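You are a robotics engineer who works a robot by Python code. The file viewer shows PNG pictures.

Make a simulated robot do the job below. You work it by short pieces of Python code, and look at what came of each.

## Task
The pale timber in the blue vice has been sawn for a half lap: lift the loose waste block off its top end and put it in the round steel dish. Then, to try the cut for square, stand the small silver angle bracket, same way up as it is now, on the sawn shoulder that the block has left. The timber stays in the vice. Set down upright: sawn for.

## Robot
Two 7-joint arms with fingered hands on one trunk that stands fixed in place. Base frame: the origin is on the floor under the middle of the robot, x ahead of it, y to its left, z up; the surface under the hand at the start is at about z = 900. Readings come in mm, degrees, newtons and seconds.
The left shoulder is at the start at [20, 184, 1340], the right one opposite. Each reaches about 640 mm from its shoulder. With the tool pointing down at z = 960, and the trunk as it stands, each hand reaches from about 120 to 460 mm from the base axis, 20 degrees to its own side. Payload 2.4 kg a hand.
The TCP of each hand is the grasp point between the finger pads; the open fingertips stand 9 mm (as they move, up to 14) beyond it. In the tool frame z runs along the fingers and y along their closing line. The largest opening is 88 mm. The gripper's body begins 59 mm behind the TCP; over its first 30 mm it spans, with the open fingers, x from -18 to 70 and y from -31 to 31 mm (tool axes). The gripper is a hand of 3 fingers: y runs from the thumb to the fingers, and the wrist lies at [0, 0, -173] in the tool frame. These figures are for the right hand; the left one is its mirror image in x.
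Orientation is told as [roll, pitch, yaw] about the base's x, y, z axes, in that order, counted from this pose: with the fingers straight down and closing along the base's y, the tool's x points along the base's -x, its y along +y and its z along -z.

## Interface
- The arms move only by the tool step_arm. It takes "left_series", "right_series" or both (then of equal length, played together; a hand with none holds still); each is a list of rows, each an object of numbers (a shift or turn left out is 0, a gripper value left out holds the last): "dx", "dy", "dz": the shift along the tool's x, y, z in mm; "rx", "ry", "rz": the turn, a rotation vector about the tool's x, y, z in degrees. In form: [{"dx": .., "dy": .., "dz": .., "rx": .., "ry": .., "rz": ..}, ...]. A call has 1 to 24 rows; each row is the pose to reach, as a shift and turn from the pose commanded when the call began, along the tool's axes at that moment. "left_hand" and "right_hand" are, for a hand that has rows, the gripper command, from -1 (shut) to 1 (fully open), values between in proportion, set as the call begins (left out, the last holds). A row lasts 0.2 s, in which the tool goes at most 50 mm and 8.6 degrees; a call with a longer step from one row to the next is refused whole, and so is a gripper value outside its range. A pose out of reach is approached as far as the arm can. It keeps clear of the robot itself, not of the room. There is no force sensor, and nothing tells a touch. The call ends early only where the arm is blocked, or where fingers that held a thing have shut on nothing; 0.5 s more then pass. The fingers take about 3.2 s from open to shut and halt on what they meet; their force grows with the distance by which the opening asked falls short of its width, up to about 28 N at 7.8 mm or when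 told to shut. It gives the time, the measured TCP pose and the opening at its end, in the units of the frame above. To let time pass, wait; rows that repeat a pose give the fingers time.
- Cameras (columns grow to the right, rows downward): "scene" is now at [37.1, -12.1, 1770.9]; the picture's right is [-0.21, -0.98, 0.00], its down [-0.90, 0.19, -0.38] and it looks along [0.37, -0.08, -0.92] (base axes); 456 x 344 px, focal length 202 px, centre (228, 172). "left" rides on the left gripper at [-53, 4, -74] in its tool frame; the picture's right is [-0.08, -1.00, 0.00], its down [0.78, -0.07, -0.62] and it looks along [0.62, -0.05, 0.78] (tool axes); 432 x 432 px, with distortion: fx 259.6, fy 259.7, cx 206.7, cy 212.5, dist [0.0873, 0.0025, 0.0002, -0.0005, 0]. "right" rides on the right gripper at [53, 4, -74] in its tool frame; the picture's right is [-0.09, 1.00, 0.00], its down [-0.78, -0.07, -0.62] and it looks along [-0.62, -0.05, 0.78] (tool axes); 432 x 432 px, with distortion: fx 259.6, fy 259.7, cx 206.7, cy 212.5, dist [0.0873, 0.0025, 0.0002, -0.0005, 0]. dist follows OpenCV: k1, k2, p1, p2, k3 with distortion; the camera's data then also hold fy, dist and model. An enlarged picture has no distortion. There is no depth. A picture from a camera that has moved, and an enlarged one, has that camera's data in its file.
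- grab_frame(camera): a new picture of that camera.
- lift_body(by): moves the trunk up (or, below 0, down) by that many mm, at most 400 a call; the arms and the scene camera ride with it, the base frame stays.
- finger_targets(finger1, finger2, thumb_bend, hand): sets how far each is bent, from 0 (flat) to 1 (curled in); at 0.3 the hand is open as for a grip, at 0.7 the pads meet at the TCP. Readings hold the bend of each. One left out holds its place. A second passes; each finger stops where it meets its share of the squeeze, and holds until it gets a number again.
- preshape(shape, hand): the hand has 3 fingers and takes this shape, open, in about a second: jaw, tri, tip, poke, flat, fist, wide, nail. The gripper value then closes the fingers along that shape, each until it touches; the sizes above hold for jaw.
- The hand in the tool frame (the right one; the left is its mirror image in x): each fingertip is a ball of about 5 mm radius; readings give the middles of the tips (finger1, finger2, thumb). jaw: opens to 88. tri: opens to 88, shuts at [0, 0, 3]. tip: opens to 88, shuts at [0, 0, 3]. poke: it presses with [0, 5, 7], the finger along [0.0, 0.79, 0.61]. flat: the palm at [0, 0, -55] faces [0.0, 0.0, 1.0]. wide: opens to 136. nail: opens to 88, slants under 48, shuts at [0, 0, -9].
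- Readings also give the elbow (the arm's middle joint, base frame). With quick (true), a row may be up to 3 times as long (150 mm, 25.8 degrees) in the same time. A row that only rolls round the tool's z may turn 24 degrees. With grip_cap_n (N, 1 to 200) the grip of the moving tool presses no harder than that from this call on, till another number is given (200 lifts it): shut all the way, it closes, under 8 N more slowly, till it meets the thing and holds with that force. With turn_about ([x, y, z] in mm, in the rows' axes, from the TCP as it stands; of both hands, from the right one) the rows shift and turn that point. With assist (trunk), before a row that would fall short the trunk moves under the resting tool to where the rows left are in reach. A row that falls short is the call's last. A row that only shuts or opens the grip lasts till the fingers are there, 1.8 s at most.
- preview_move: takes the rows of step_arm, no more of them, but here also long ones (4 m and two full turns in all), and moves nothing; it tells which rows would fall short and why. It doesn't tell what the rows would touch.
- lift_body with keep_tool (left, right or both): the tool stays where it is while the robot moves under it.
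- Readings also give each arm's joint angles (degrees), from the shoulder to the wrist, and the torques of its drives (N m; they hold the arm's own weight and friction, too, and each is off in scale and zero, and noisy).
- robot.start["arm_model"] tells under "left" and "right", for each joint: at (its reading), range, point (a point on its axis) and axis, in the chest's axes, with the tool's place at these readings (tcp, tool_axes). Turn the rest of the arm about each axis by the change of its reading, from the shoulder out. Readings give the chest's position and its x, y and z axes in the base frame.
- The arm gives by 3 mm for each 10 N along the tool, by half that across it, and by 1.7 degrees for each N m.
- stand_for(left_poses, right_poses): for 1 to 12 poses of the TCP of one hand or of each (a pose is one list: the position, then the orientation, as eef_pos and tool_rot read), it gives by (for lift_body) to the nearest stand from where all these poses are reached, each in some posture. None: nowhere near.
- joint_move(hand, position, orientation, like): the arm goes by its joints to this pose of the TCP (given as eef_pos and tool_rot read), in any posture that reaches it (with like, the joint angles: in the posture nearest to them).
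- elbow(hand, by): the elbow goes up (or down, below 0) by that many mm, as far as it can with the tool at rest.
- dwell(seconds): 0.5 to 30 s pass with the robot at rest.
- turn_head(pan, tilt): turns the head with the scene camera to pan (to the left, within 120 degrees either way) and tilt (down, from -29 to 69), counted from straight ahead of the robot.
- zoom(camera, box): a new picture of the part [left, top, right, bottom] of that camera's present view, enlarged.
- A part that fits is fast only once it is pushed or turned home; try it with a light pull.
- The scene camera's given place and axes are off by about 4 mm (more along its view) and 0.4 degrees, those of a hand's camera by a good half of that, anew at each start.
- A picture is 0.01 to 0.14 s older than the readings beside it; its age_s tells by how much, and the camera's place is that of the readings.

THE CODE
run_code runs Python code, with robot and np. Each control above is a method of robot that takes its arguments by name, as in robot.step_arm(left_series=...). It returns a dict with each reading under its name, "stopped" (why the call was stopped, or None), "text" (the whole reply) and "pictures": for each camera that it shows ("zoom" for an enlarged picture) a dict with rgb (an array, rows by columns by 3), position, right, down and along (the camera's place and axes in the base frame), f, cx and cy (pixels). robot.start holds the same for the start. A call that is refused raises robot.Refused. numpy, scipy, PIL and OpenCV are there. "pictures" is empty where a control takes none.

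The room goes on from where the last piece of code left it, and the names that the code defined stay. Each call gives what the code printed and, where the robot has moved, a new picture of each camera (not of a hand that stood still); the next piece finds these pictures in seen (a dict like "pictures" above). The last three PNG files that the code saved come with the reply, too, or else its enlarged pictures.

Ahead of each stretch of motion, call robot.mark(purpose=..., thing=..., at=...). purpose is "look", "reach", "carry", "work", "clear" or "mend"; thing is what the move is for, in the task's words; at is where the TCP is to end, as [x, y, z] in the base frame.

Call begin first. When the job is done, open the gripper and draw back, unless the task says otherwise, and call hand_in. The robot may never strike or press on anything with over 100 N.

Request:
begin()

```text
The code runs in /workdir/runs/start0.
clock: 0.0
left_eef_pos: [325.2, 0.0, 1298.4]
left_tool_rot: [0.0, 0.1, 0.0]
left_width: 88.2
left_shape: jaw
left_bend: [0.3, 0.3, 0.3]
left_fingertips: [[-7.4, 48.6, 3.5], [7.8, 49.2, 2.6], [-0.4, -49.8, 2.8]]
left_joint angles: [125.3, 8.8, 73.5, 82.6, 126.0, 85.9, -22.7]
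left_joint torques: [6.82, 1.09, 1.16, -0.34, 0.08, 0.0, 0.03]
left_elbow: [222.7, 197.5, 1475.2]
right_eef_pos: [248.6, -329.3, 1348.0]
right_tool_rot: [0.0, 0.1, 0.0]
right_width: 88.3
right_shape: jaw
right_bend: [0.3, 0.3, 0.3]
right_fingertips: [[7.8, 49.6, 4.5], [-8.4, 49.0, 3.9], [-0.4, -49.3, 3.3]]
right_joint angles: [146.4, -19.6, -68.6, 103.6, -141.6, 82.6, 20.2]
right_joint torques: [3.76, -0.4, -2.31, -2.0, -0.03, -0.03, -0.03]
right_elbow: [156.6, -123.1, 1526.1]
trunk travel left (down, up): [-553.0, 277.0]
chest position: [0.1, 0.2, 1338.6]
chest axes: [[1.0, 0.0002, -0.0003], [-0.0002, 1.0, 0.0], [0.0003, 0.0, 1.0]]
head pan, tilt: [-11.9, 67.6]
at 0 s; pictures: scene, right, left
```

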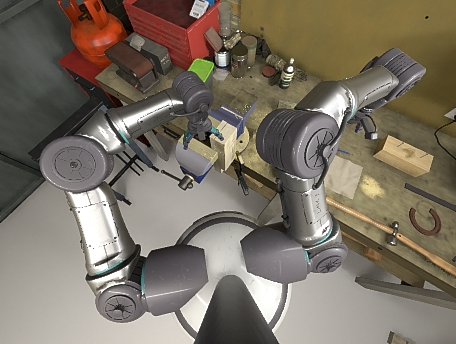

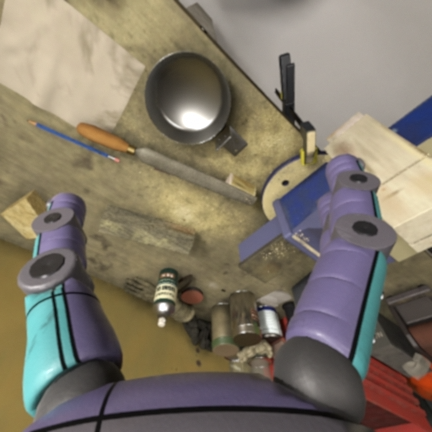

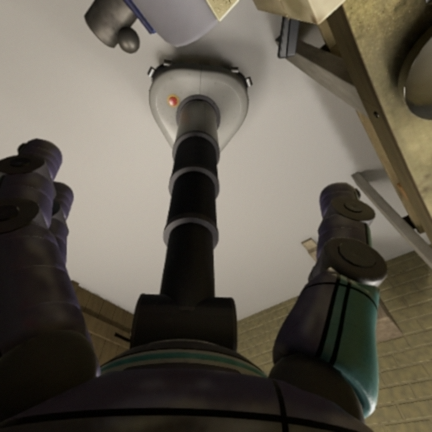

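```python
import numpy as np, cv2
from PIL import Image
print(robot.start.keys())
for k,p in robot.start['pictures'].items():
    print(k,{a:b for a,b in p.items() if a!='rgb'})
print(robot.start['arm_model'])
z=robot.zoom(camera='scene',box=[160,90,270,200])
print({a:b for a,b in z['pictures']['zoom'].items() if a!='rgb'}, z['pictures']['zoom']['rgb'].shape)
z2=robot.zoom(camera='right',box=[200,80,432,312])
z3=robot.zoom(camera='right',box=[130,40,290,200])
```

```text
dict_keys(['stopped', 'text', 'clock', 'left_eef_pos', 'left_tool_rot', 'left_width', 'left_shape', 'left_bend', 'left_fingertips', 'left_joint angles', 'left_joint torques', 'left_elbow', 'right_eef_pos', 'right_tool_rot', 'right_width', 'right_shape', 'right_bend', 'right_fingertips', 'right_joint angles', 'right_joint torques', 'right_elbow', 'trunk travel left (down, up)', 'chest position', 'chest axes', 'head pan, tilt', 'pictures', 'arm_model'])
scene {'position': array([  37.1,  -12.1, 1770.9]), 'right': array([-0.2068, -0.9784,  0.    ]), 'down': array([-0.9047,  0.1912, -0.3808]), 'along': array([ 0.3726, -0.0788, -0.9246]), 'f': 202.2, 'cx': 228.0, 'cy': 172.0, 'age_s': 0.023}
right {'position': array([ 195.8, -325.2, 1422.6]), 'right': array([ 0.086 ,  0.9963, -0.0011]), 'down': array([ 0.782 , -0.0668,  0.6197]), 'along': array([ 0.6173, -0.0542, -0.7848]), 'f': 259.6, 'cx': 206.7, 'cy': 212.5, 'fy': 259.7, 'dist': array([ 0.0873,  0.0025,  0.0002, -0.0005,  0.    ]), 'model': 'radial', 'age_s': 0.017}
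left {'position': array([ 378.1,    3.4, 1373.8]), 'right': array([ 0.0852, -0.9964,  0.0015]), 'down': array([-0.7807, -0.0658,  0.6214]), 'along': array([-0.619 , -0.0541, -0.7835]), 'f': 259.6, 'cx': 206.7, 'cy': 212.5, 'fy': 259.7, 'dist': array([ 0.0873,  0.0025,  0.0002, -0.0005,  0.    ]), 'model': 'radial', 'age_s': 0.03}
{'left': {'at': [125.33, 8.77, 73.55, 82.57, 126.0, 85.86, -22.72], 'range': [[-66.0, 170.0], [-23.0, 147.0], [-147.0, 147.0], [2.0, 144.0], [-164.0, 164.0], [-115.0, 115.0], [-172.0, 172.0]], 'point': [[19.7, 123.2, 0.2], [19.7, 184.4, 0.2], [77.5, 195.3, 41.3], [219.9, 196.0, 133.1], [267.1, 138.2, 143.5], [324.9, 0.0, 132.8], [324.9, 0.0, 77.8]], 'axis': [[0.0, -1.0, 0.0], [-0.5785, 0.0, 0.8157], [-0.8062, -0.1526, -0.5717], [0.5195, 0.2799, -0.8073], [-0.3851, 0.9201, 0.0712], [0.9225, 0.3861, -0.0005], [0.0001, 0.0011, 1.0]], 'slides': [False, False, False, False, False, False, False], 'tcp': [324.9, -0.1, -40.3], 'tool_axes': [[-1.0, 0.0001, 0.0001], [0.0001, 1.0, -0.0011], [-0.0001, -0.0011, -1.0]]}, 'right': {'at': [146.43, -19.61, -68.56, 103.58, -141.6, 82.63, 20.19], 'range': [[-66.0, 170.0], [-23.0, 147.0], [-147.0, 147.0], [2.0, 144.0], [-164.0, 164.0], [-115.0, 115.0], [-172.0, 172.0]], 'point': [[19.7, -123.1, 0.2], [19.7, -184.3, 0.2], [57.0, -160.2, 56.6], [156.7, -127.0, 189.5], [197.1, -189.6, 200.9], [248.4, -329.4, 181.7], [248.3, -329.5, 126.7]], 'axis': [[0.0, -1.0, 0.0], [0.8333, 0.0, -0.5528], [0.5207, 0.3356, 0.785], [0.7079, 0.3443, -0.6168], [0.3416, -0.9311, -0.1276], [0.9388, 0.3446, -0.0009], [-0.0006, -0.001, -1.0]], 'slides': [False, False, False, False, False, False, False], 'tcp': [248.3, -329.6, 8.6], 'tool_axes': [[-1.0, 0.0005, 0.0006], [0.0005, 1.0, -0.001], [-0.0006, -0.001, -1.0]]}}
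{'position': array([  37.1,  -12.1, 1770.9]), 'right': array([-0.2068, -0.9784,  0.    ]), 'down': array([-0.9047,  0.1912, -0.3808]), 'along': array([ 0.3726, -0.0788, -0.9246]), 'f': 632.2, 'cx': 268.7, 'cy': 256.4, 'age_s': 0.023} (344, 456, 3)
at 0 s; pictures: 002_zoom.png, 003_zoom.png, 004_zoom.png
```

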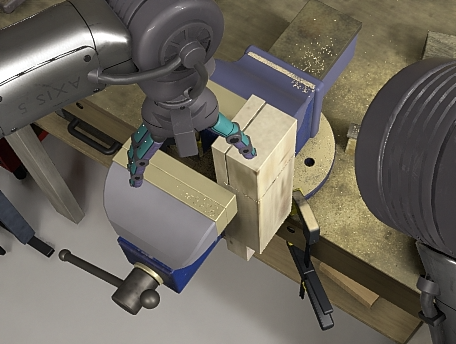

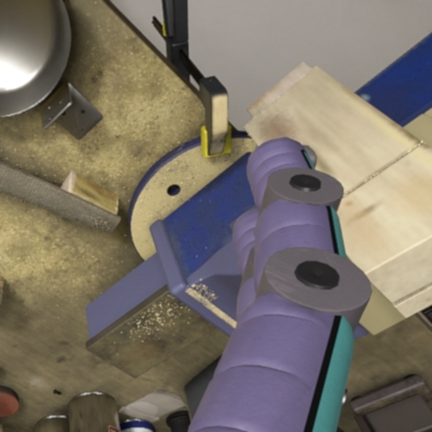

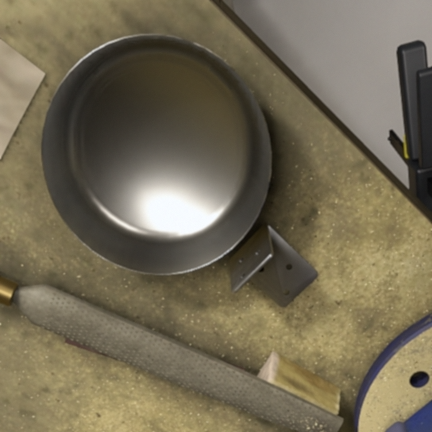

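```python
Z={}
def zm(name,cam,box,scale=2):
    p=robot.zoom(camera=cam,box=box)['pictures']['zoom']
    Z[name]=p
    im=Image.fromarray(p['rgb']); im=im.resize((im.width*scale,im.height*scale),Image.LANCZOS); im.save(name+'.png')
    return p
zm('s_timber','scene',[203,113,243,171])
zm('r_bracket','right',[205,115,255,165])
zm('r_timber','right',[312,105,432,270])
```

```text
at 0 s; pictures: s_timber.png, r_bracket.png, r_timber.png
```

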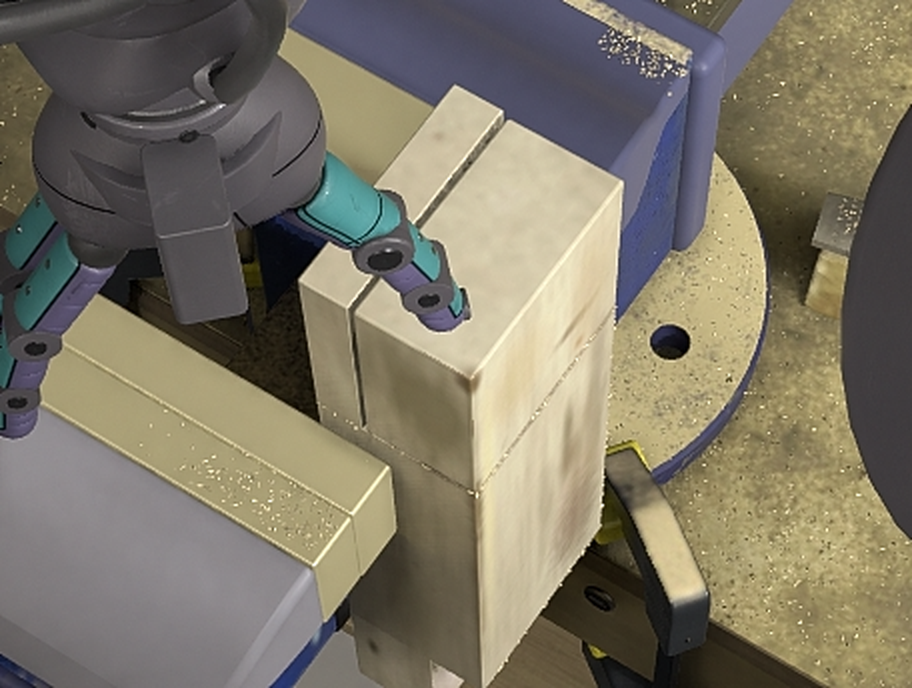

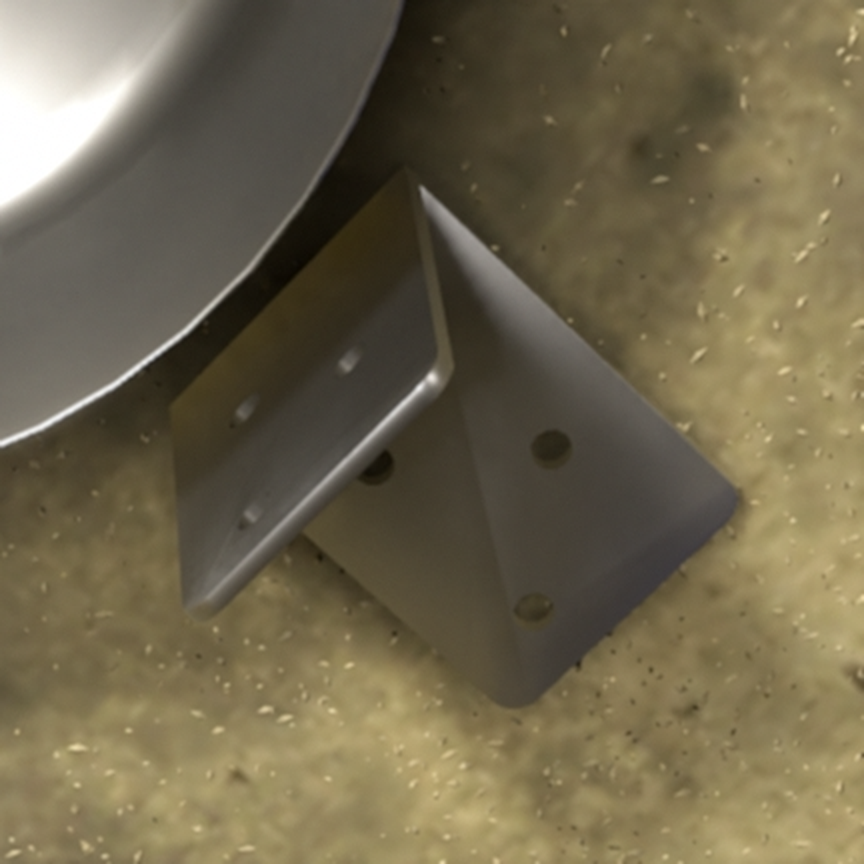

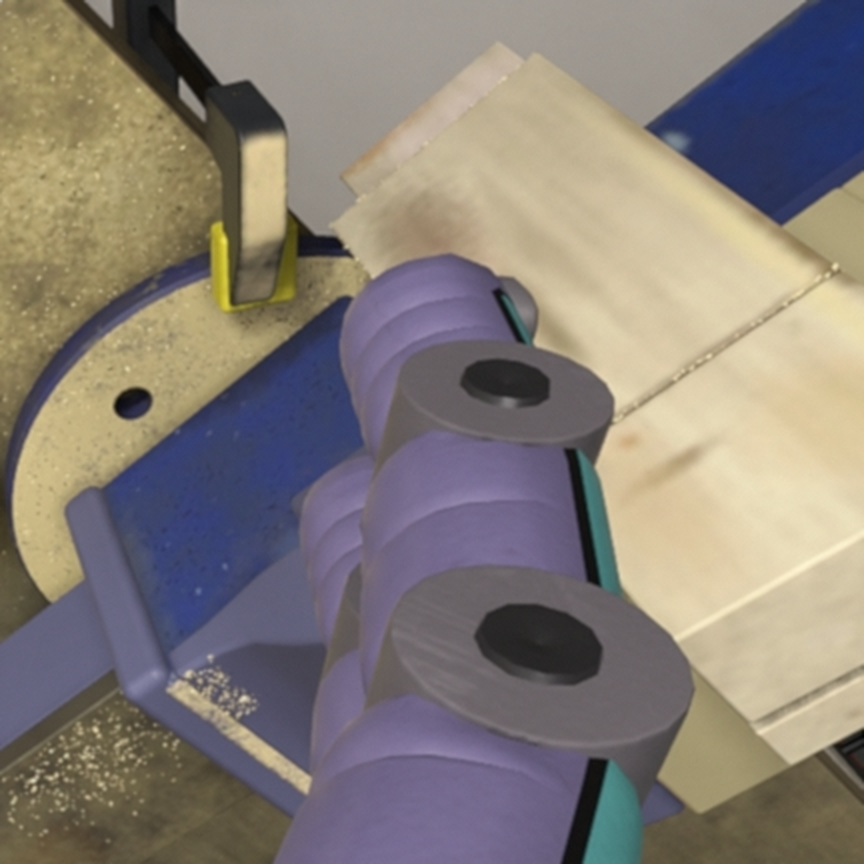

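```python
def ray(p,u,v,s=1):
    u=(u+0.5)/s-0.5; v=(v+0.5)/s-0.5
    if 'dist' in p and p.get('dist') is not None:
        K=np.array([[p['f'],0,p['cx']],[0,p.get('fy',p['f']),p['cy']],[0,0,1]])
        x,y=cv2.undistortPoints(np.array([[[u,v]]],float),K,np.array(p['dist'],float))[0,0]
    else:
        x=(u-p['cx'])/p['f']; y=(v-p['cy'])/p.get('fy',p['f'])
    d=np.array(p['along'])+x*np.array(p['right'])+y*np.array(p['down'])
    return np.array(p['position'],float), d/np.linalg.norm(d)
def tri(*rays):
    A=np.zeros((3,3));b=np.zeros(3)
    for o,d in rays:
        M=np.eye(3)-np.outer(d,d);A+=M;b+=M@o
    X=np.linalg.solve(A,b)
    return X,[round(float(np.linalg.norm(np.cross(X-o,d))),1) for o,d in rays]
def onz(r,z):
    o,d=r; return o+d*(z-o[2])/d[2]
def proj(p,X,s=1):
    v=np.array(X,float)-p['position']; z=v@p['along']; x=v@p['right']/z; y=v@p['down']/z
    if p.get('dist') is not None:
        k=p['dist']; r2=x*x+y*y; f=1+k[0]*r2+k[1]*r2*r2
        x,y=x*f+2*k[2]*x*y+k[3]*(r2+2*x*x), y*f+k[2]*(r2+2*y*y)+2*k[3]*x*y
    u=p['cx']+p['f']*x; w=p['cy']+p.get('fy',p['f'])*y
    return np.array([(u+.5)*s-.5,(w+.5)*s-.5])
np.set_printoptions(precision=1,suppress=True)
for n,a,b in [('A',(623,181),(678,640)),('D',(508,120),(755,722)),('E',(456,85),(792,765)),('G',(478,491),(838,266)),('bot near',(484,686),(535,54)),('bot far',(601,532),(333,225))]:
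    print(n,*tri(ray(Z['s_timber'],*a,2),ray(Z['r_timber'],*b,2)))
print({a:b for a,b in Z['r_timber'].items() if a!='rgb'})
zm('l_top','left',[180,0,380,120])
zm('l_dish','left',[330,0,432,150])
zm('s_bench','scene',[230,90,400,240])
```

```text
A [ 424.8 -125.7 1185.5] [1.0, 1.0]
D [ 453.7  -97.8 1184.5] [0.5, 0.5]
E [ 467.7  -85.  1186.4] [0.5, 0.5]
G [ 370.   -70.7 1117. ] [0.6, 0.6]
bot near [371.1 -70.9 960.7] [0.4, 0.4]
bot far [ 424.4 -126.5  962.3] [1.0, 1.0]
{'position': array([ 195.8, -325.2, 1422.6]), 'right': array([ 0.1,  1. , -0. ]), 'down': array([ 0.8, -0.1,  0.6]), 'along': array([ 0.6, -0.1, -0.8]), 'f': 696.5, 'cx': -142.7, 'cy': 280.5, 'age_s': 0.017}
at 0 s; pictures: l_top.png, l_dish.png, s_bench.png
```

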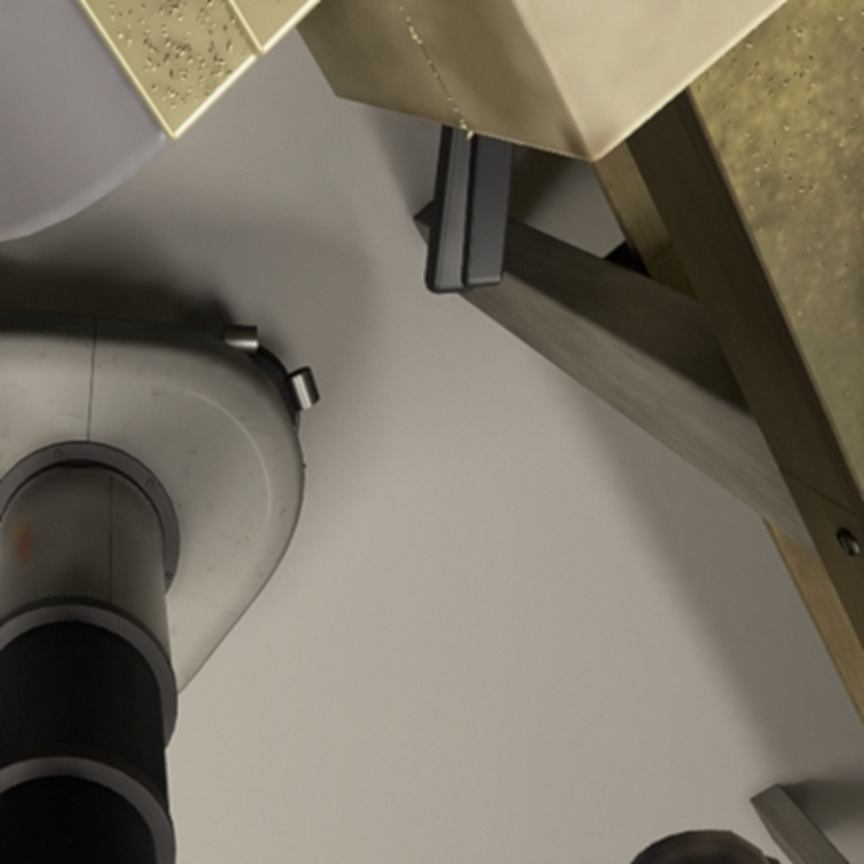

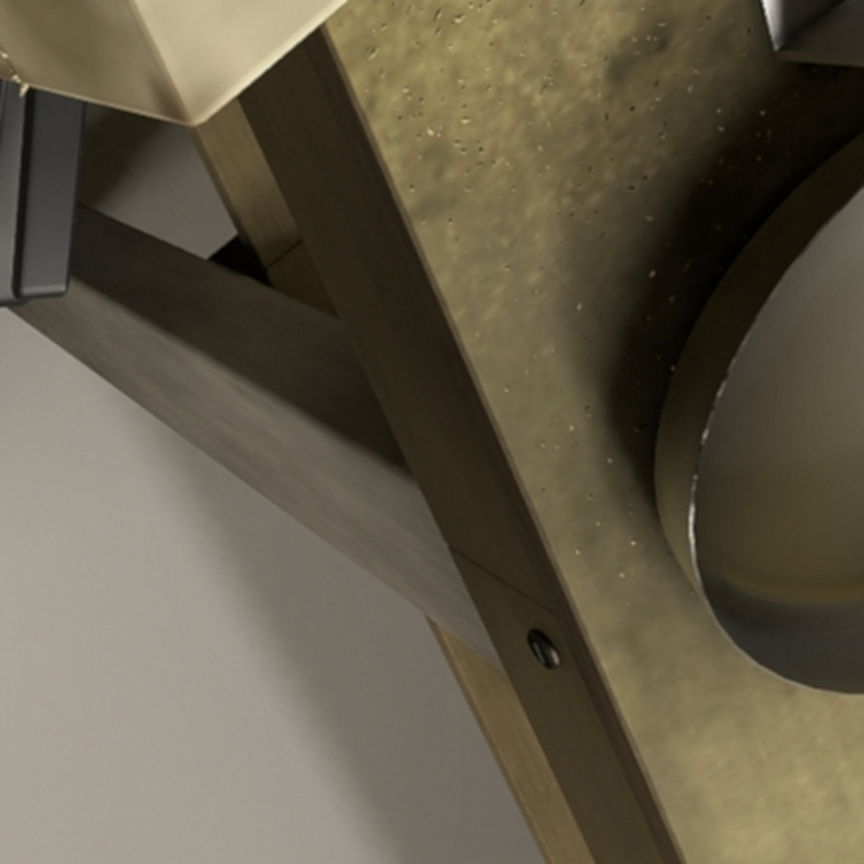

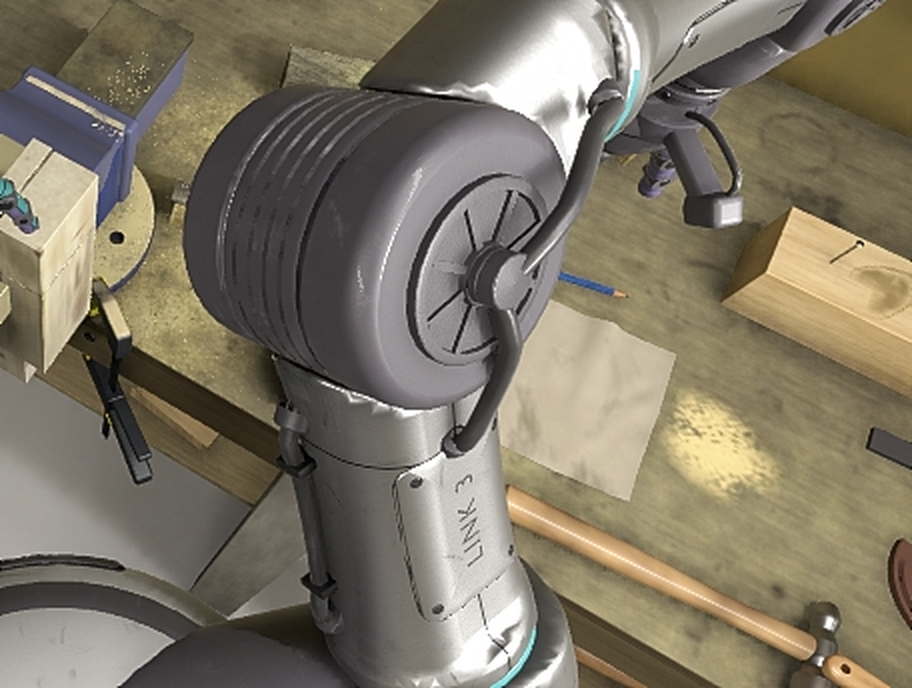

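```python
st=Z['s_timber']
for n,a in [('A',(623,181)),('B',(472,374)),('C',(355,312)),('D',(508,120)),('E',(456,85)),('F',(299,280)),('tongue in near',(348,307)),('tongue in far',(503,113))]:
    print(n,onz(ray(st,*a,2),1185))
print('B',*tri(ray(st,472,374,2),ray(Z['l_top'],594,161,2)))
print('G',*tri(ray(st,478,491,2),ray(Z['l_top'],468,132,2),ray(Z['r_timber'],838,266,2)))
R0=robot.start['pictures']['right']
zm('r_paper','right',[0,0,170,170])
zm('r_dish','right',[135,42,245,152])
print('bracket corner',*tri(ray(Z['r_bracket'],407,168,2),ray(Z['l_dish'],779,52,2)))
print('vice hole',*tri(ray(st,670,342,2),ray(Z['r_timber'],133,403,2)))
```

```text
A [ 426.2 -126.1 1185. ]
B [ 372.4  -70.4 1185. ]
C [ 399.   -42.1 1185. ]
D [ 453.9  -97.9 1185. ]
E [ 469.3  -85.4 1185. ]
F [ 412.7  -28.4 1185. ]
tongue in near [ 401.   -40.4 1185. ]
tongue in far [ 456.6  -96.9 1185. ]
B [ 372.   -66.7 1181.7] [4.4, 4.4]
G [ 371.6  -66.7 1112. ] [4.7, 5.0, 0.5]
bracket corner [ 386.9 -297.1  895.3] [1.6, 1.6]
vice hole [ 519.3 -178.2  924. ] [0.4, 0.4]
at 0 s; pictures: r_paper.png, r_dish.png
```

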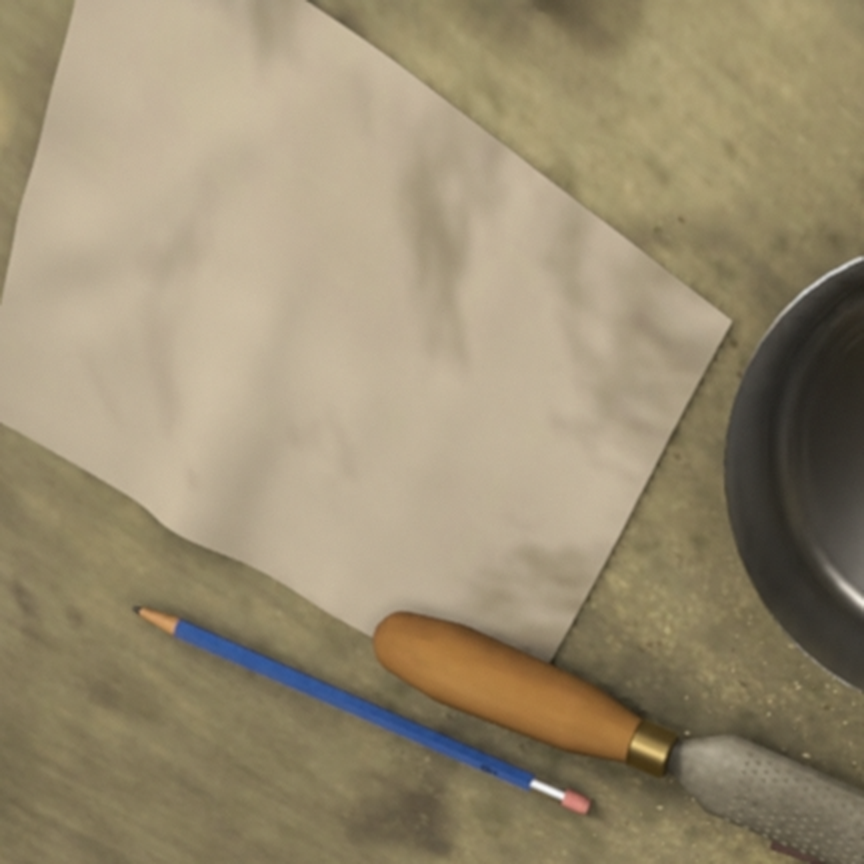

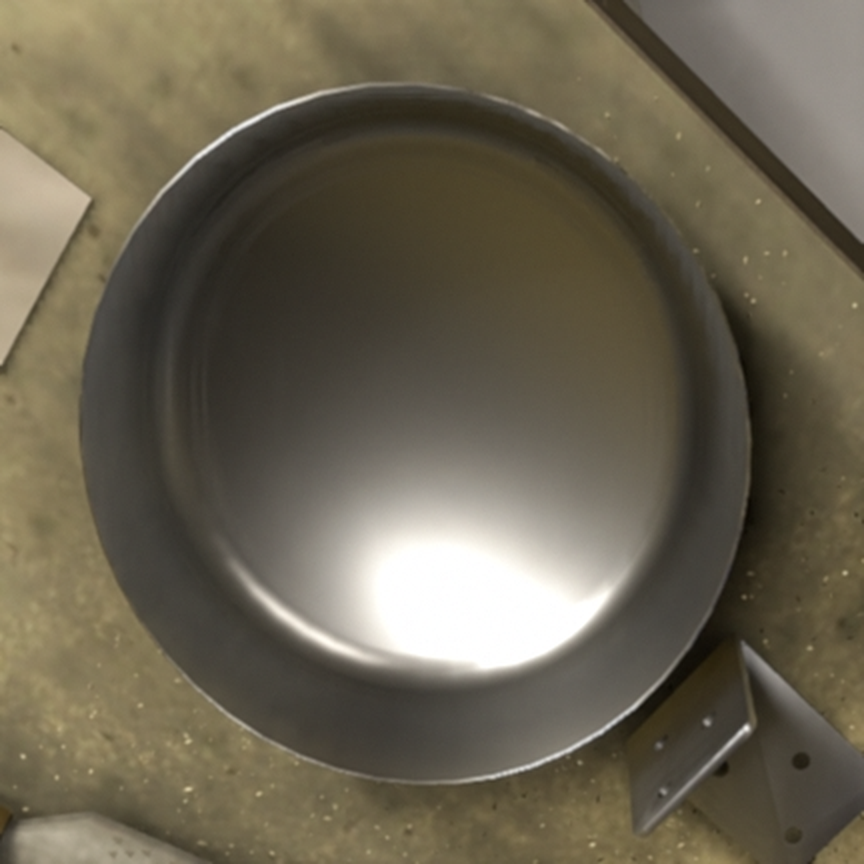

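```python
print('pencil tip',*tri(ray(Z['s_bench'],630,296,2),ray(Z['r_paper'],134,608,2)))
from scipy.optimize import least_squares
rimR=[(400,83),(230,135),(130,235),(80,420),(120,590),(250,730),(430,783),(600,735),(700,625),(750,440),(715,285),(600,152),(500,98)]
rimL=[(693,520),(705,440),(740,350),(800,255),(860,188),(705,600),(760,665),(840,692)]
def fitc(P):
    P=np.array(P)[:,:2]
    r=least_squares(lambda q:np.linalg.norm(P-q[:2],axis=1)-q[2],[*P.mean(0),70]); return r.x,np.abs(r.fun).max(),r.fun
for z in [920,930,940,950,960,970,980]:
    P=[onz(ray(Z['r_dish'],*a,2),z) for a in rimR]
    c,e,_=fitc(P)
    PL=np.array([onz(ray(Z['l_dish'],*a,2),z) for a in rimL])
    print(z,c,round(e,1),np.linalg.norm(PL[:,:2]-c[:2],axis=1)-c[2])
bot=[(420,135),(250,205),(170,400),(230,570),(430,675),(600,605),(690,420),(620,225)]
print(fitc([onz(ray(Z['r_dish'],*a,2),903) for a in bot]))
rb=Z['r_bracket']
for zb in (897,900):
  B={n:onz(ray(rb,*a,2),zb+1) for n,a in [('heel1',(407,168)),('heel2',(168,407)),('toe1',(745,497)),('toe2',(514,717))]}
  print(B, np.linalg.norm(B['heel1']-B['heel2']),np.linalg.norm(B['toe1']-B['toe2']),np.linalg.norm(B['toe1']-B['heel1']),np.linalg.norm(B['toe2']-B['heel2']))
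for z in (935,940,945,950):
    print(z,onz(ray(rb,445,380,2),z),onz(ray(rb,192,622,2),z))
```

```text
pencil tip [ 329.2 -639.9  969.6] [1.5, 1.5]
920 [ 334.2 -372.1   78. ] 0.7 [ -3.3  -7.2 -10.4 -12.8 -14.3   2.1   7.2  11.2]
930 [ 331.5 -371.2   76.5] 0.6 [ 0.3 -1.7 -3.3 -4.7 -5.9  3.1  5.2  6.6]
940 [ 328.7 -370.3   74.9] 0.6 [4.5 4.3 4.  3.4 2.4 5.  4.  2.7]
950 [ 326.  -369.3   73.3] 0.6 [ 9.4 10.6 11.5 11.6 10.8  7.7  3.8 -0.4]
960 [ 323.2 -368.4   71.8] 0.6 [14.9 17.4 19.1 19.8 19.2 11.2  4.5 -2.5]
970 [ 320.5 -367.5   70.2] 0.6 [20.8 24.4 26.9 28.1 27.6 15.5  6.3 -3.5]
980 [ 317.7 -366.5   68.7] 0.6 [27.2 31.6 34.8 36.3 36.  20.5  9.1 -3.1]
(array([ 329.1, -369.2,   61.2]), np.float64(1.4664479155454586), array([-0.7, -0.6,  0.5,  0.5,  0.1, -1.5,  1. ,  0.7]))
{'heel1': array([ 387.4, -297.9,  898. ]), 'heel2': array([ 414.1, -327.8,  898. ]), 'toe1': array([ 431.7, -258. ,  898. ]), 'toe2': array([ 458.7, -286.8,  898. ])} 40.04030479360338 39.522750961153044 59.57733387434287 60.53199311792347
{'heel1': array([ 386.3, -298.1,  901. ]), 'heel2': array([ 412.9, -327.8,  901. ]), 'toe1': array([ 430.3, -258.4,  901. ]), 'toe2': array([ 457.2, -287.1,  901. ])} 39.81132859386868 39.29673446690322 59.2366323844019 60.18583227279623
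935 [ 398.2 -296.4  935. ] [ 424.9 -326.6  935. ]
940 [ 396.2 -296.7  940. ] [ 422.6 -326.5  940. ]
945 [ 394.1 -297.   945. ] [ 420.2 -326.5  945. ]
950 [ 392.  -297.3  950. ] [ 417.9 -326.5  950. ]
at 0 s; pictures: none, as the robot has not moved
```

```python
from scipy.spatial.transform import Rotation as Rot
RB=np.diag([-1.,1,-1])
def Rm(rpy): return Rot.from_euler('xyz',rpy,degrees=True).as_matrix()@RB
S=robot.start
def tool_ray(r,pos,rpy):
    R=Rm(rpy); return R.T@(r[0]-np.array(pos)),R.T@r[1]
for n,uv,xs in [('th dip',(53,218),(6,8)),('th pip',(47,268),(7,9)),('f dip',(358,180),(14,16)),('f pip',(364,228),(15,17))]:
    o,d=tool_ray(ray(R0,*uv),S['right_eef_pos'],S['right_tool_rot'])
    print(n,[o+d*(x-o[0])/d[0] for x in xs])
for t in S['right_fingertips']:
    print(proj(R0,np.array(S['right_eef_pos'])+Rm(S['right_tool_rot'])@np.array(t)))
poses=[[413,-84,1172,0,0,44],[413,-84,1240,0,0,44],[329,-370,955,0,0,-48],[400,-312,945,0,0,-48],[430,-103,1165,0,0,44],[430,-103,1230,0,0,44]]
print(robot.stand_for(right_poses=poses)['text'])
def row(p0,r0,p,r):
    R=Rm(r0); d=R.T@(np.array(p,float)-np.array(p0,float)); w=Rot.from_matrix(R.T@Rm(r)).as_rotvec(degrees=True)
    return dict(zip(['dx','dy','dz','rx','ry','rz'],[float(a) for a in (*d,*w)]))
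seq=[[413,-84,1240,0,0,44],[413,-84,1172,0,0,44],[380,-120,1200,0,0,44],[329,-370,1050,0,0,-48],[329,-370,955,0,0,-48],[400,-312,1000,0,0,-48],[400,-312,945,0,0,-48],[390,-200,1200,0,0,44],[430,-103,1165,0,0,44]]
print(robot.preview_move(right_series=[row(S['right_eef_pos'],S['right_tool_rot'],q[:3],q[3:]) for q in seq])['text'])
zm('s_lhand','scene',[175,105,232,155])
```

```text
th dip [array([  6. , -46.3, -12.7]), array([  8. , -44.1, -15.4])]
th pip [array([  7. , -37.5, -33.2]), array([  9. , -35.7, -35. ])]
f dip [array([ 14. ,  39.4, -16. ]), array([ 16. ,  37.5, -19. ])]
f pip [array([ 15. ,  32.1, -34.8]), array([ 17. ,  30.7, -36.9])]
[357.6 160.9]
[343.9 202.1]
[ 73.6 204. ]
by: None
every row is in reach
right fingertips at the last pose, as now bent (base frame): [[391.0, -74.0, 1161.0], [402.0, -63.0, 1161.0], [465.0, -140.0, 1162.0]]
at 0 s; pictures: scene, s_lhand.png
```

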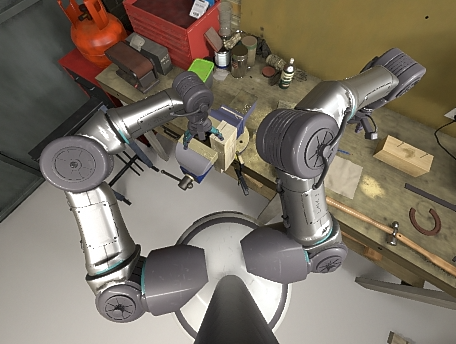

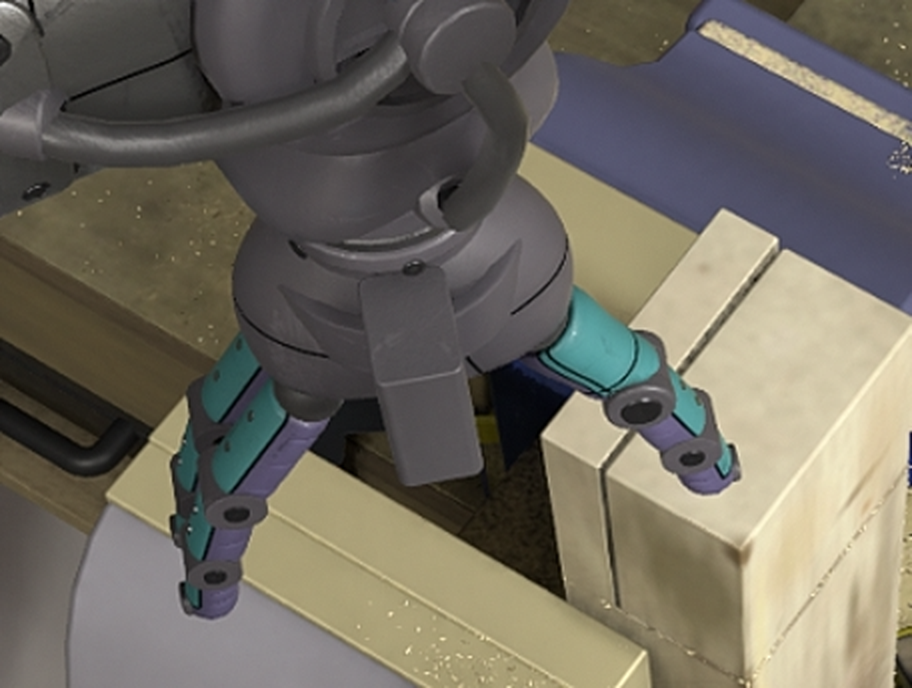

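```python
for q in poses:
    print(q,robot.stand_for(right_poses=[q])['text'], '|', robot.preview_move(right_series=[row(S['right_eef_pos'],S['right_tool_rot'],q[:3],q[3:])])['text'])
r=robot.preview_move(right_series=[row(S['right_eef_pos'],S['right_tool_rot'],[413,-84,1235],[0,0,44])],left_series=[row(S['left_eef_pos'],S['left_tool_rot'],[290,150,1300],[0,0,0])])
print({k:v for k,v in r.items() if k!='pictures'})
```

```text
[413, -84, 1172, 0, 0, 44] by: 0.0 | every row is in reach
right fingertips at the last pose, as now bent (base frame): [[374.0, -55.0, 1168.0], [385.0, -44.0, 1168.0], [448.0, -121.0, 1169.0]]
[413, -84, 1240, 0, 0, 44] by: 100.0 | every row is in reach
right fingertips at the last pose, as now bent (base frame): [[373.0, -55.0, 1236.0], [385.0, -44.0, 1236.0], [448.0, -121.0, 1237.0]]
[329, -370, 955, 0, 0, -48] by: -200.0 | every row is in reach
right fingertips at the last pose, as now bent (base frame): [[360.0, -332.0, 951.0], [371.0, -344.0, 951.0], [292.0, -404.0, 952.0]]
[400, -312, 945, 0, 0, -48] by: -200.0 | every row is in reach
right fingertips at the last pose, as now bent (base frame): [[431.0, -274.0, 941.0], [442.0, -286.0, 941.0], [363.0, -346.0, 942.0]]
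[430, -103, 1165, 0, 0, 44] by: 0.0 | every row is in reach
right fingertips at the last pose, as now bent (base frame): [[391.0, -74.0, 1161.0], [402.0, -63.0, 1161.0], [465.0, -140.0, 1162.0]]
[430, -103, 1230, 0, 0, 44] by: 0.0 | every row is in reach
right fingertips at the last pose, as now bent (base frame): [[390.0, -74.0, 1226.0], [402.0, -63.0, 1226.0], [465.0, -140.0, 1227.0]]
{'stopped': None, 'text': 'every row is in reach\nleft fingertips at the last pose, as now bent (base frame): [[298.0, 199.0, 1297.0], [282.0, 199.0, 1297.0], [290.0, 100.0, 1297.0]]\nright fingertips at the last pose, as now bent (base frame): [[373.0, -55.0, 1231.0], [385.0, -44.0, 1231.0], [448.0, -121.0, 1232.0]]', 'every row is in reach': '', 'left fingertips at the last pose, as now bent (base frame)': [[298.0, 199.0, 1297.0], [282.0, 199.0, 1297.0], [290.0, 100.0, 1297.0]], 'right fingertips at the last pose, as now bent (base frame)': [[373.0, -55.0, 1231.0], [385.0, -44.0, 1231.0], [448.0, -121.0, 1232.0]]}
at 0 s; pictures: scene
```

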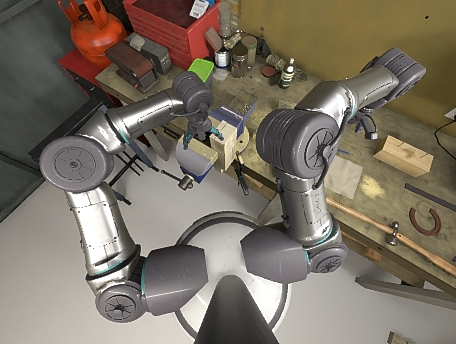

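```python
from scipy.interpolate import CubicSpline
cur={'right':np.array([*S['right_eef_pos'],*S['right_tool_rot']],float),'left':np.array([*S['left_eef_pos'],*S['left_tool_rot']],float)}
def ease(n):
    t=np.arange(1,n+1)/n
    return 0.5-0.5*np.cos(np.pi*t)
def line(hand,q,n):
    q=np.array(q,float); return [cur[hand]+(q-cur[hand])*s for s in ease(n)]
def rows_of(hand,P):
    c=cur[hand]; return [row(c[:3],c[3:],q[:3],q[3:]) for q in P]
def show(r):
    for k in ['stopped','clock','right_eef_pos','right_tool_rot','right_width','right_bend','right_fingertips','right_joint angles','right_joint torques','right_elbow','left_eef_pos','chest position']:
        print(k,r.get(k))
def play(right=None,left=None,**kw):
    global last
    a=dict(kw)
    if right is not None: a['right_series']=rows_of('right',right)
    if left is not None: a['left_series']=rows_of('left',left)
    r=robot.step_arm(**a); last=r
    for h,P in (('right',right),('left',left)):
        if P is not None:
            cur[h]=np.array(P[-1],float) if r['stopped'] is None else np.array([*r[h+'_eef_pos'],*r[h+'_tool_rot']],float)
    show(r); return r
PR=line('right',[412.5,-84,1225,0,0,44],13); PL=line('left',[275,180,1300,0,0.1,0],10); PL+= [PL[-1]]*3
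print(robot.preview_move(right_series=rows_of('right',PR),left_series=rows_of('left',PL))['text'])
robot.mark(purpose='reach',thing='loose waste block',at=[412.5,-84,1176])
r=play(right=PR,left=PL)
```

```text
every row is in reach
left fingertips at the last pose, as now bent (base frame): [[283.0, 229.0, 1297.0], [267.0, 229.0, 1297.0], [275.0, 130.0, 1297.0]]
right fingertips at the last pose, as now bent (base frame): [[373.0, -55.0, 1221.0], [384.0, -44.0, 1221.0], [447.0, -121.0, 1222.0]]
stopped None
clock 3.0
right_eef_pos [413.5, -83.4, 1225.0]
right_tool_rot [-0.2, 0.1, 44.1]
right_width 88.3
right_bend [0.3, 0.3, 0.3]
right_fingertips [[7.8, 49.6, 4.5], [-8.4, 49.0, 3.9], [-0.4, -49.3, 3.3]]
right_joint angles [131.9, -24.1, -11.1, 68.7, -153.6, 65.8, 45.2]
right_joint torques [5.16, 2.0, -1.14, -2.34, -0.1, 0.02, -0.05]
right_elbow [200.5, -93.6, 1467.0]
left_eef_pos [274.9, 179.7, 1300.5]
chest position [-0.0, 0.4, 1338.3]
at 3 s; pictures: scene, right, left
```

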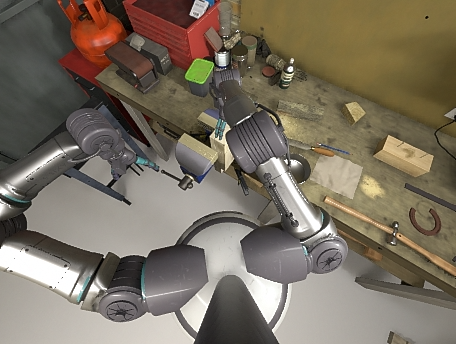

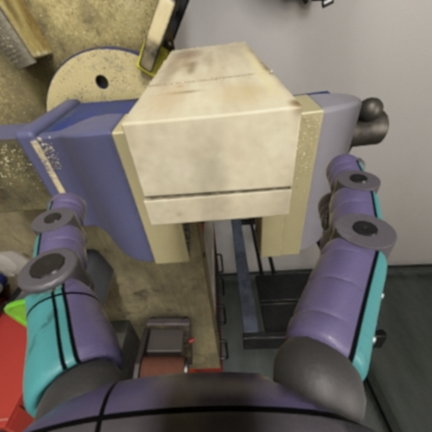

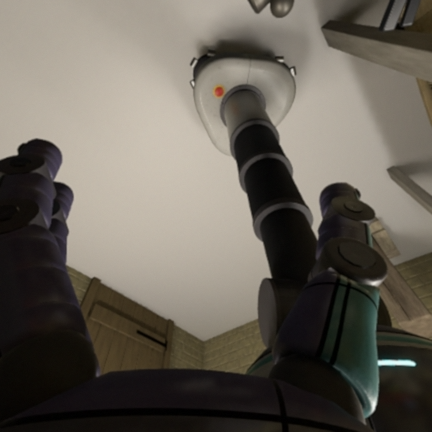

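```python
zm('r_top','right',[105,30,320,245])
zm('s_dish','scene',[265,130,345,190])
```

```text
at 3 s; pictures: r_top.png, s_dish.png
```

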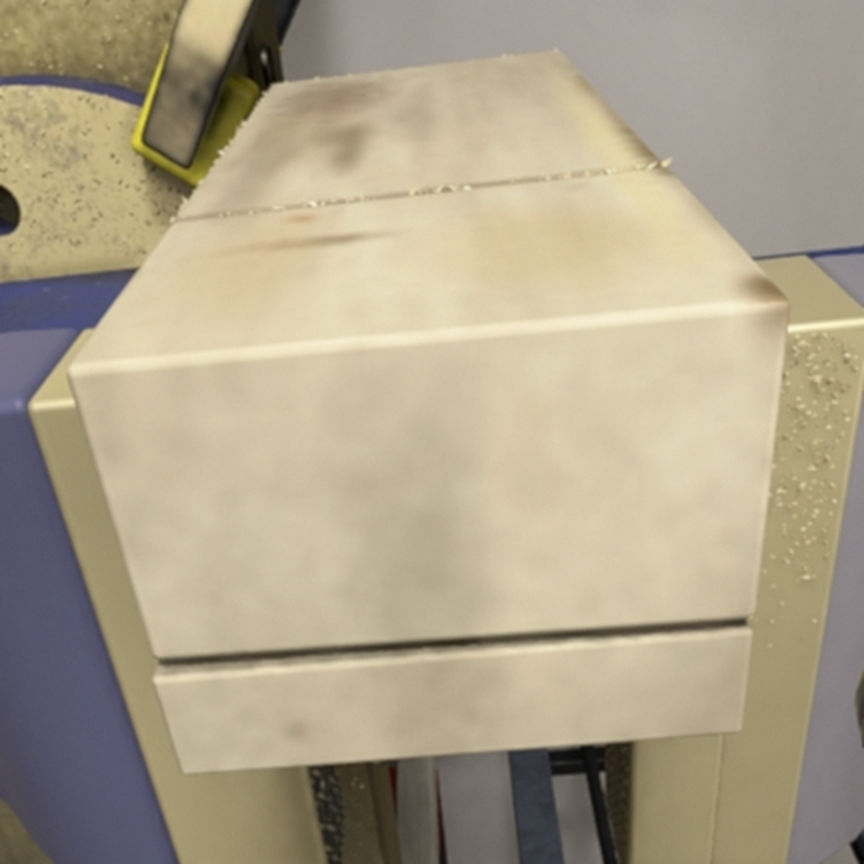

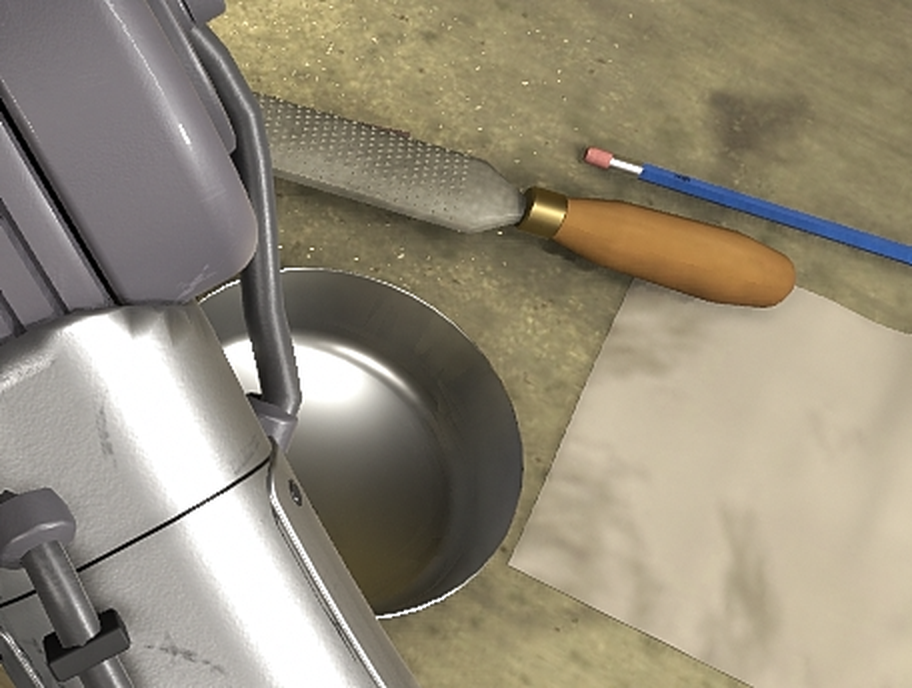

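```python
rt=Z['r_top']
for n,a,b,c in [('A',(623,181),(678,640),(68,371)),('D',(508,120),(755,722),(157,659)),('E',(456,85),(792,765),(184,773)),('G',(478,491),(838,266),(666,166)),('bot near',(484,686),(535,54),(559,51)),('bot far',(601,532),(333,225),(271,85))]:
    print(n,*tri(ray(st,*a,2),ray(Z['r_timber'],*b,2),ray(rt,*c,2)), *tri(ray(Z['r_timber'],*b,2),ray(rt,*c,2)))
Rr=Rm(last['right_tool_rot']); pr=np.array(last['right_eef_pos'])
for zt in (1183,1185,1187):
    C={n:onz(ray(rt,*a,2),zt) for n,a in [('A',(68,371)),('B',(789,301)),('C',(751,617)),('D',(157,659)),('t1',(153,675)),('t2',(752,626)),('E',(184,773)),('F',(743,730))]}
    print(zt,{n:Rr.T@(v-pr) for n,v in C.items()})
    print(' centre',sum(C[k] for k in 'ABCD')/4, np.degrees(np.arctan2(*(C['B']-C['A'])[[1,0]])),np.degrees(np.arctan2(*(C['C']-C['D'])[[1,0]])),np.degrees(np.arctan2(*(C['F']-C['E'])[[1,0]])))
rimS=[(310,268),(400,287),(470,340),(515,420),(522,480),(500,545),(450,595),(390,616),(210,293)]
for z in [930,935,940,945,950]:
    print(z,fitc([onz(ray(Z['r_dish'],*a,2),z) for a in rimR])[:2],fitc([onz(ray(Z['s_dish'],*a,2),z) for a in rimS])[:2])
print('paper',*tri(ray(Z['s_dish'],509,564,2),ray(Z['r_paper'],732,320,2)))
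print('eraser',*tri(ray(Z['s_dish'],598,157,2),ray(Z['r_paper'],576,802,2)))
```

```text
A [ 427.3 -123.6 1183.5] [2.8, 1.3, 3.1] [ 430.3 -120.7 1179.1] [0.6, 0.6]
D [ 454.4  -96.2 1184.4] [1.7, 1.2, 2.6] [ 459.4  -92.4 1178.7] [0.1, 0.1]
E [ 467.6  -83.7 1186.7] [1.5, 1.3, 2.4] [ 473.7  -79.1 1180.3] [0.2, 0.2]
G [ 372.3  -68.4 1114.8] [2.6, 1.5, 3.2] [ 374.1  -63.9 1108.6] [0.0, 0.0]
bot near [373.3 -68.3 957.2] [2.9, 1.2, 3.5] [374.9 -64.  948.7] [0.5, 0.5]
bot far [ 428.8 -124.2  955.6] [4.0, 0.6, 3.5] [ 431.8 -121.3  950.2] [0.3, 0.3]
1183 {'A': array([ 14.8, -37.6,  42.2]), 'B': array([15.6, 40.6, 41.9]), 'C': array([-23.9,  41. ,  41.8]), 'D': array([-24. , -36.8,  42.1]), 't1': array([-26.5, -37.9,  42.1]), 't2': array([-25.3,  41.3,  41.8]), 'E': array([-44. , -37.5,  42.1]), 'F': array([-42.7,  42. ,  41.8])}
 centre [ 415.4  -79.2 1183. ] 134.68969691113807 134.11812284995318 135.03104472677063
1185 {'A': array([ 15.5, -36.9,  40.2]), 'B': array([16.3, 40. , 39.9]), 'C': array([-22.6,  40.4,  39.8]), 'D': array([-22.6, -36.1,  40.1]), 't1': array([-25.1, -37.2,  40.1]), 't2': array([-24. ,  40.7,  39.8]), 'E': array([-42.3, -36.8,  40.1]), 'F': array([-41. ,  41.3,  39.8])}
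 centre [ 414.7  -79.9 1185. ] 134.68969691113804 134.11812284995315 135.03104472677066
1187 {'A': array([ 16.2, -36.1,  38.2]), 'B': array([16.9, 39.3, 37.9]), 'C': array([-21.3,  39.7,  37.8]), 'D': array([-21.3, -35.4,  38.1]), 't1': array([-23.7, -36.5,  38.1]), 't2': array([-22.6,  40. ,  37.8]), 'E': array([-40.6, -36.1,  38.1]), 'F': array([-39.4,  40.7,  37.8])}
 centre [ 413.9  -80.5 1187. ] 134.68969691113807 134.11812284995318 135.03104472677063
930 (array([ 331.5, -371.2,   76.5]), np.float64(0.6378864646212179)) (array([ 332.3, -379.2,   76.3]), np.float64(0.7844006521536215))
935 (array([ 330.1, -370.7,   75.7]), np.float64(0.631411774836991)) (array([ 330.5, -377. ,   75.8]), np.float64(0.7797349334896069))
940 (array([ 328.7, -370.3,   74.9]), np.float64(0.6249370848286304)) (array([ 328.8, -374.8,   75.4]), np.float64(0.7750692154088483))
945 (array([ 327.3, -369.8,   74.1]), np.float64(0.6184623942145322)) (array([ 327. , -372.6,   74.9]), np.float64(0.770403497307413))
950 (array([ 326. , -369.3,   73.3]), np.float64(0.6119877044055073)) (array([ 325.3, -370.4,   74.5]), np.float64(0.7657377775738468))
paper [ 271.4 -436.1  917.4] [1.1, 1.1]
eraser [ 431.3 -532.5  928.4] [0.5, 0.5]
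at 3 s; pictures: none, as the robot has not moved
```

```python
from PIL import ImageDraw
def draw_ball(p,im,X,rad,col,s=2):
    d=X-p['position']; d/=np.linalg.norm(d); a=np.cross(d,[0,0,1.]); a/=np.linalg.norm(a); b=np.cross(d,a)
    pts=[tuple(proj(p,X+rad*(np.cos(t)*a+np.sin(t)*b),s)) for t in np.linspace(0,2*np.pi,40)]
    ImageDraw.Draw(im).line(pts,fill=col,width=1)
for n,box in [('r_f',[300,140,410,250]),('r_t',[5,180,115,290])]:
    p=zm(n,'right',box); im=Image.open(n+'.png')
    for t in [[8,49,3],[-8,49,3],[0,-50,3]]:
        draw_ball(p,im,pr+Rr@np.array(t,float),5.5,(255,0,0))
    im.save(n+'.png')
```

```text
at 3 s; pictures: r_f.png, r_t.png
```

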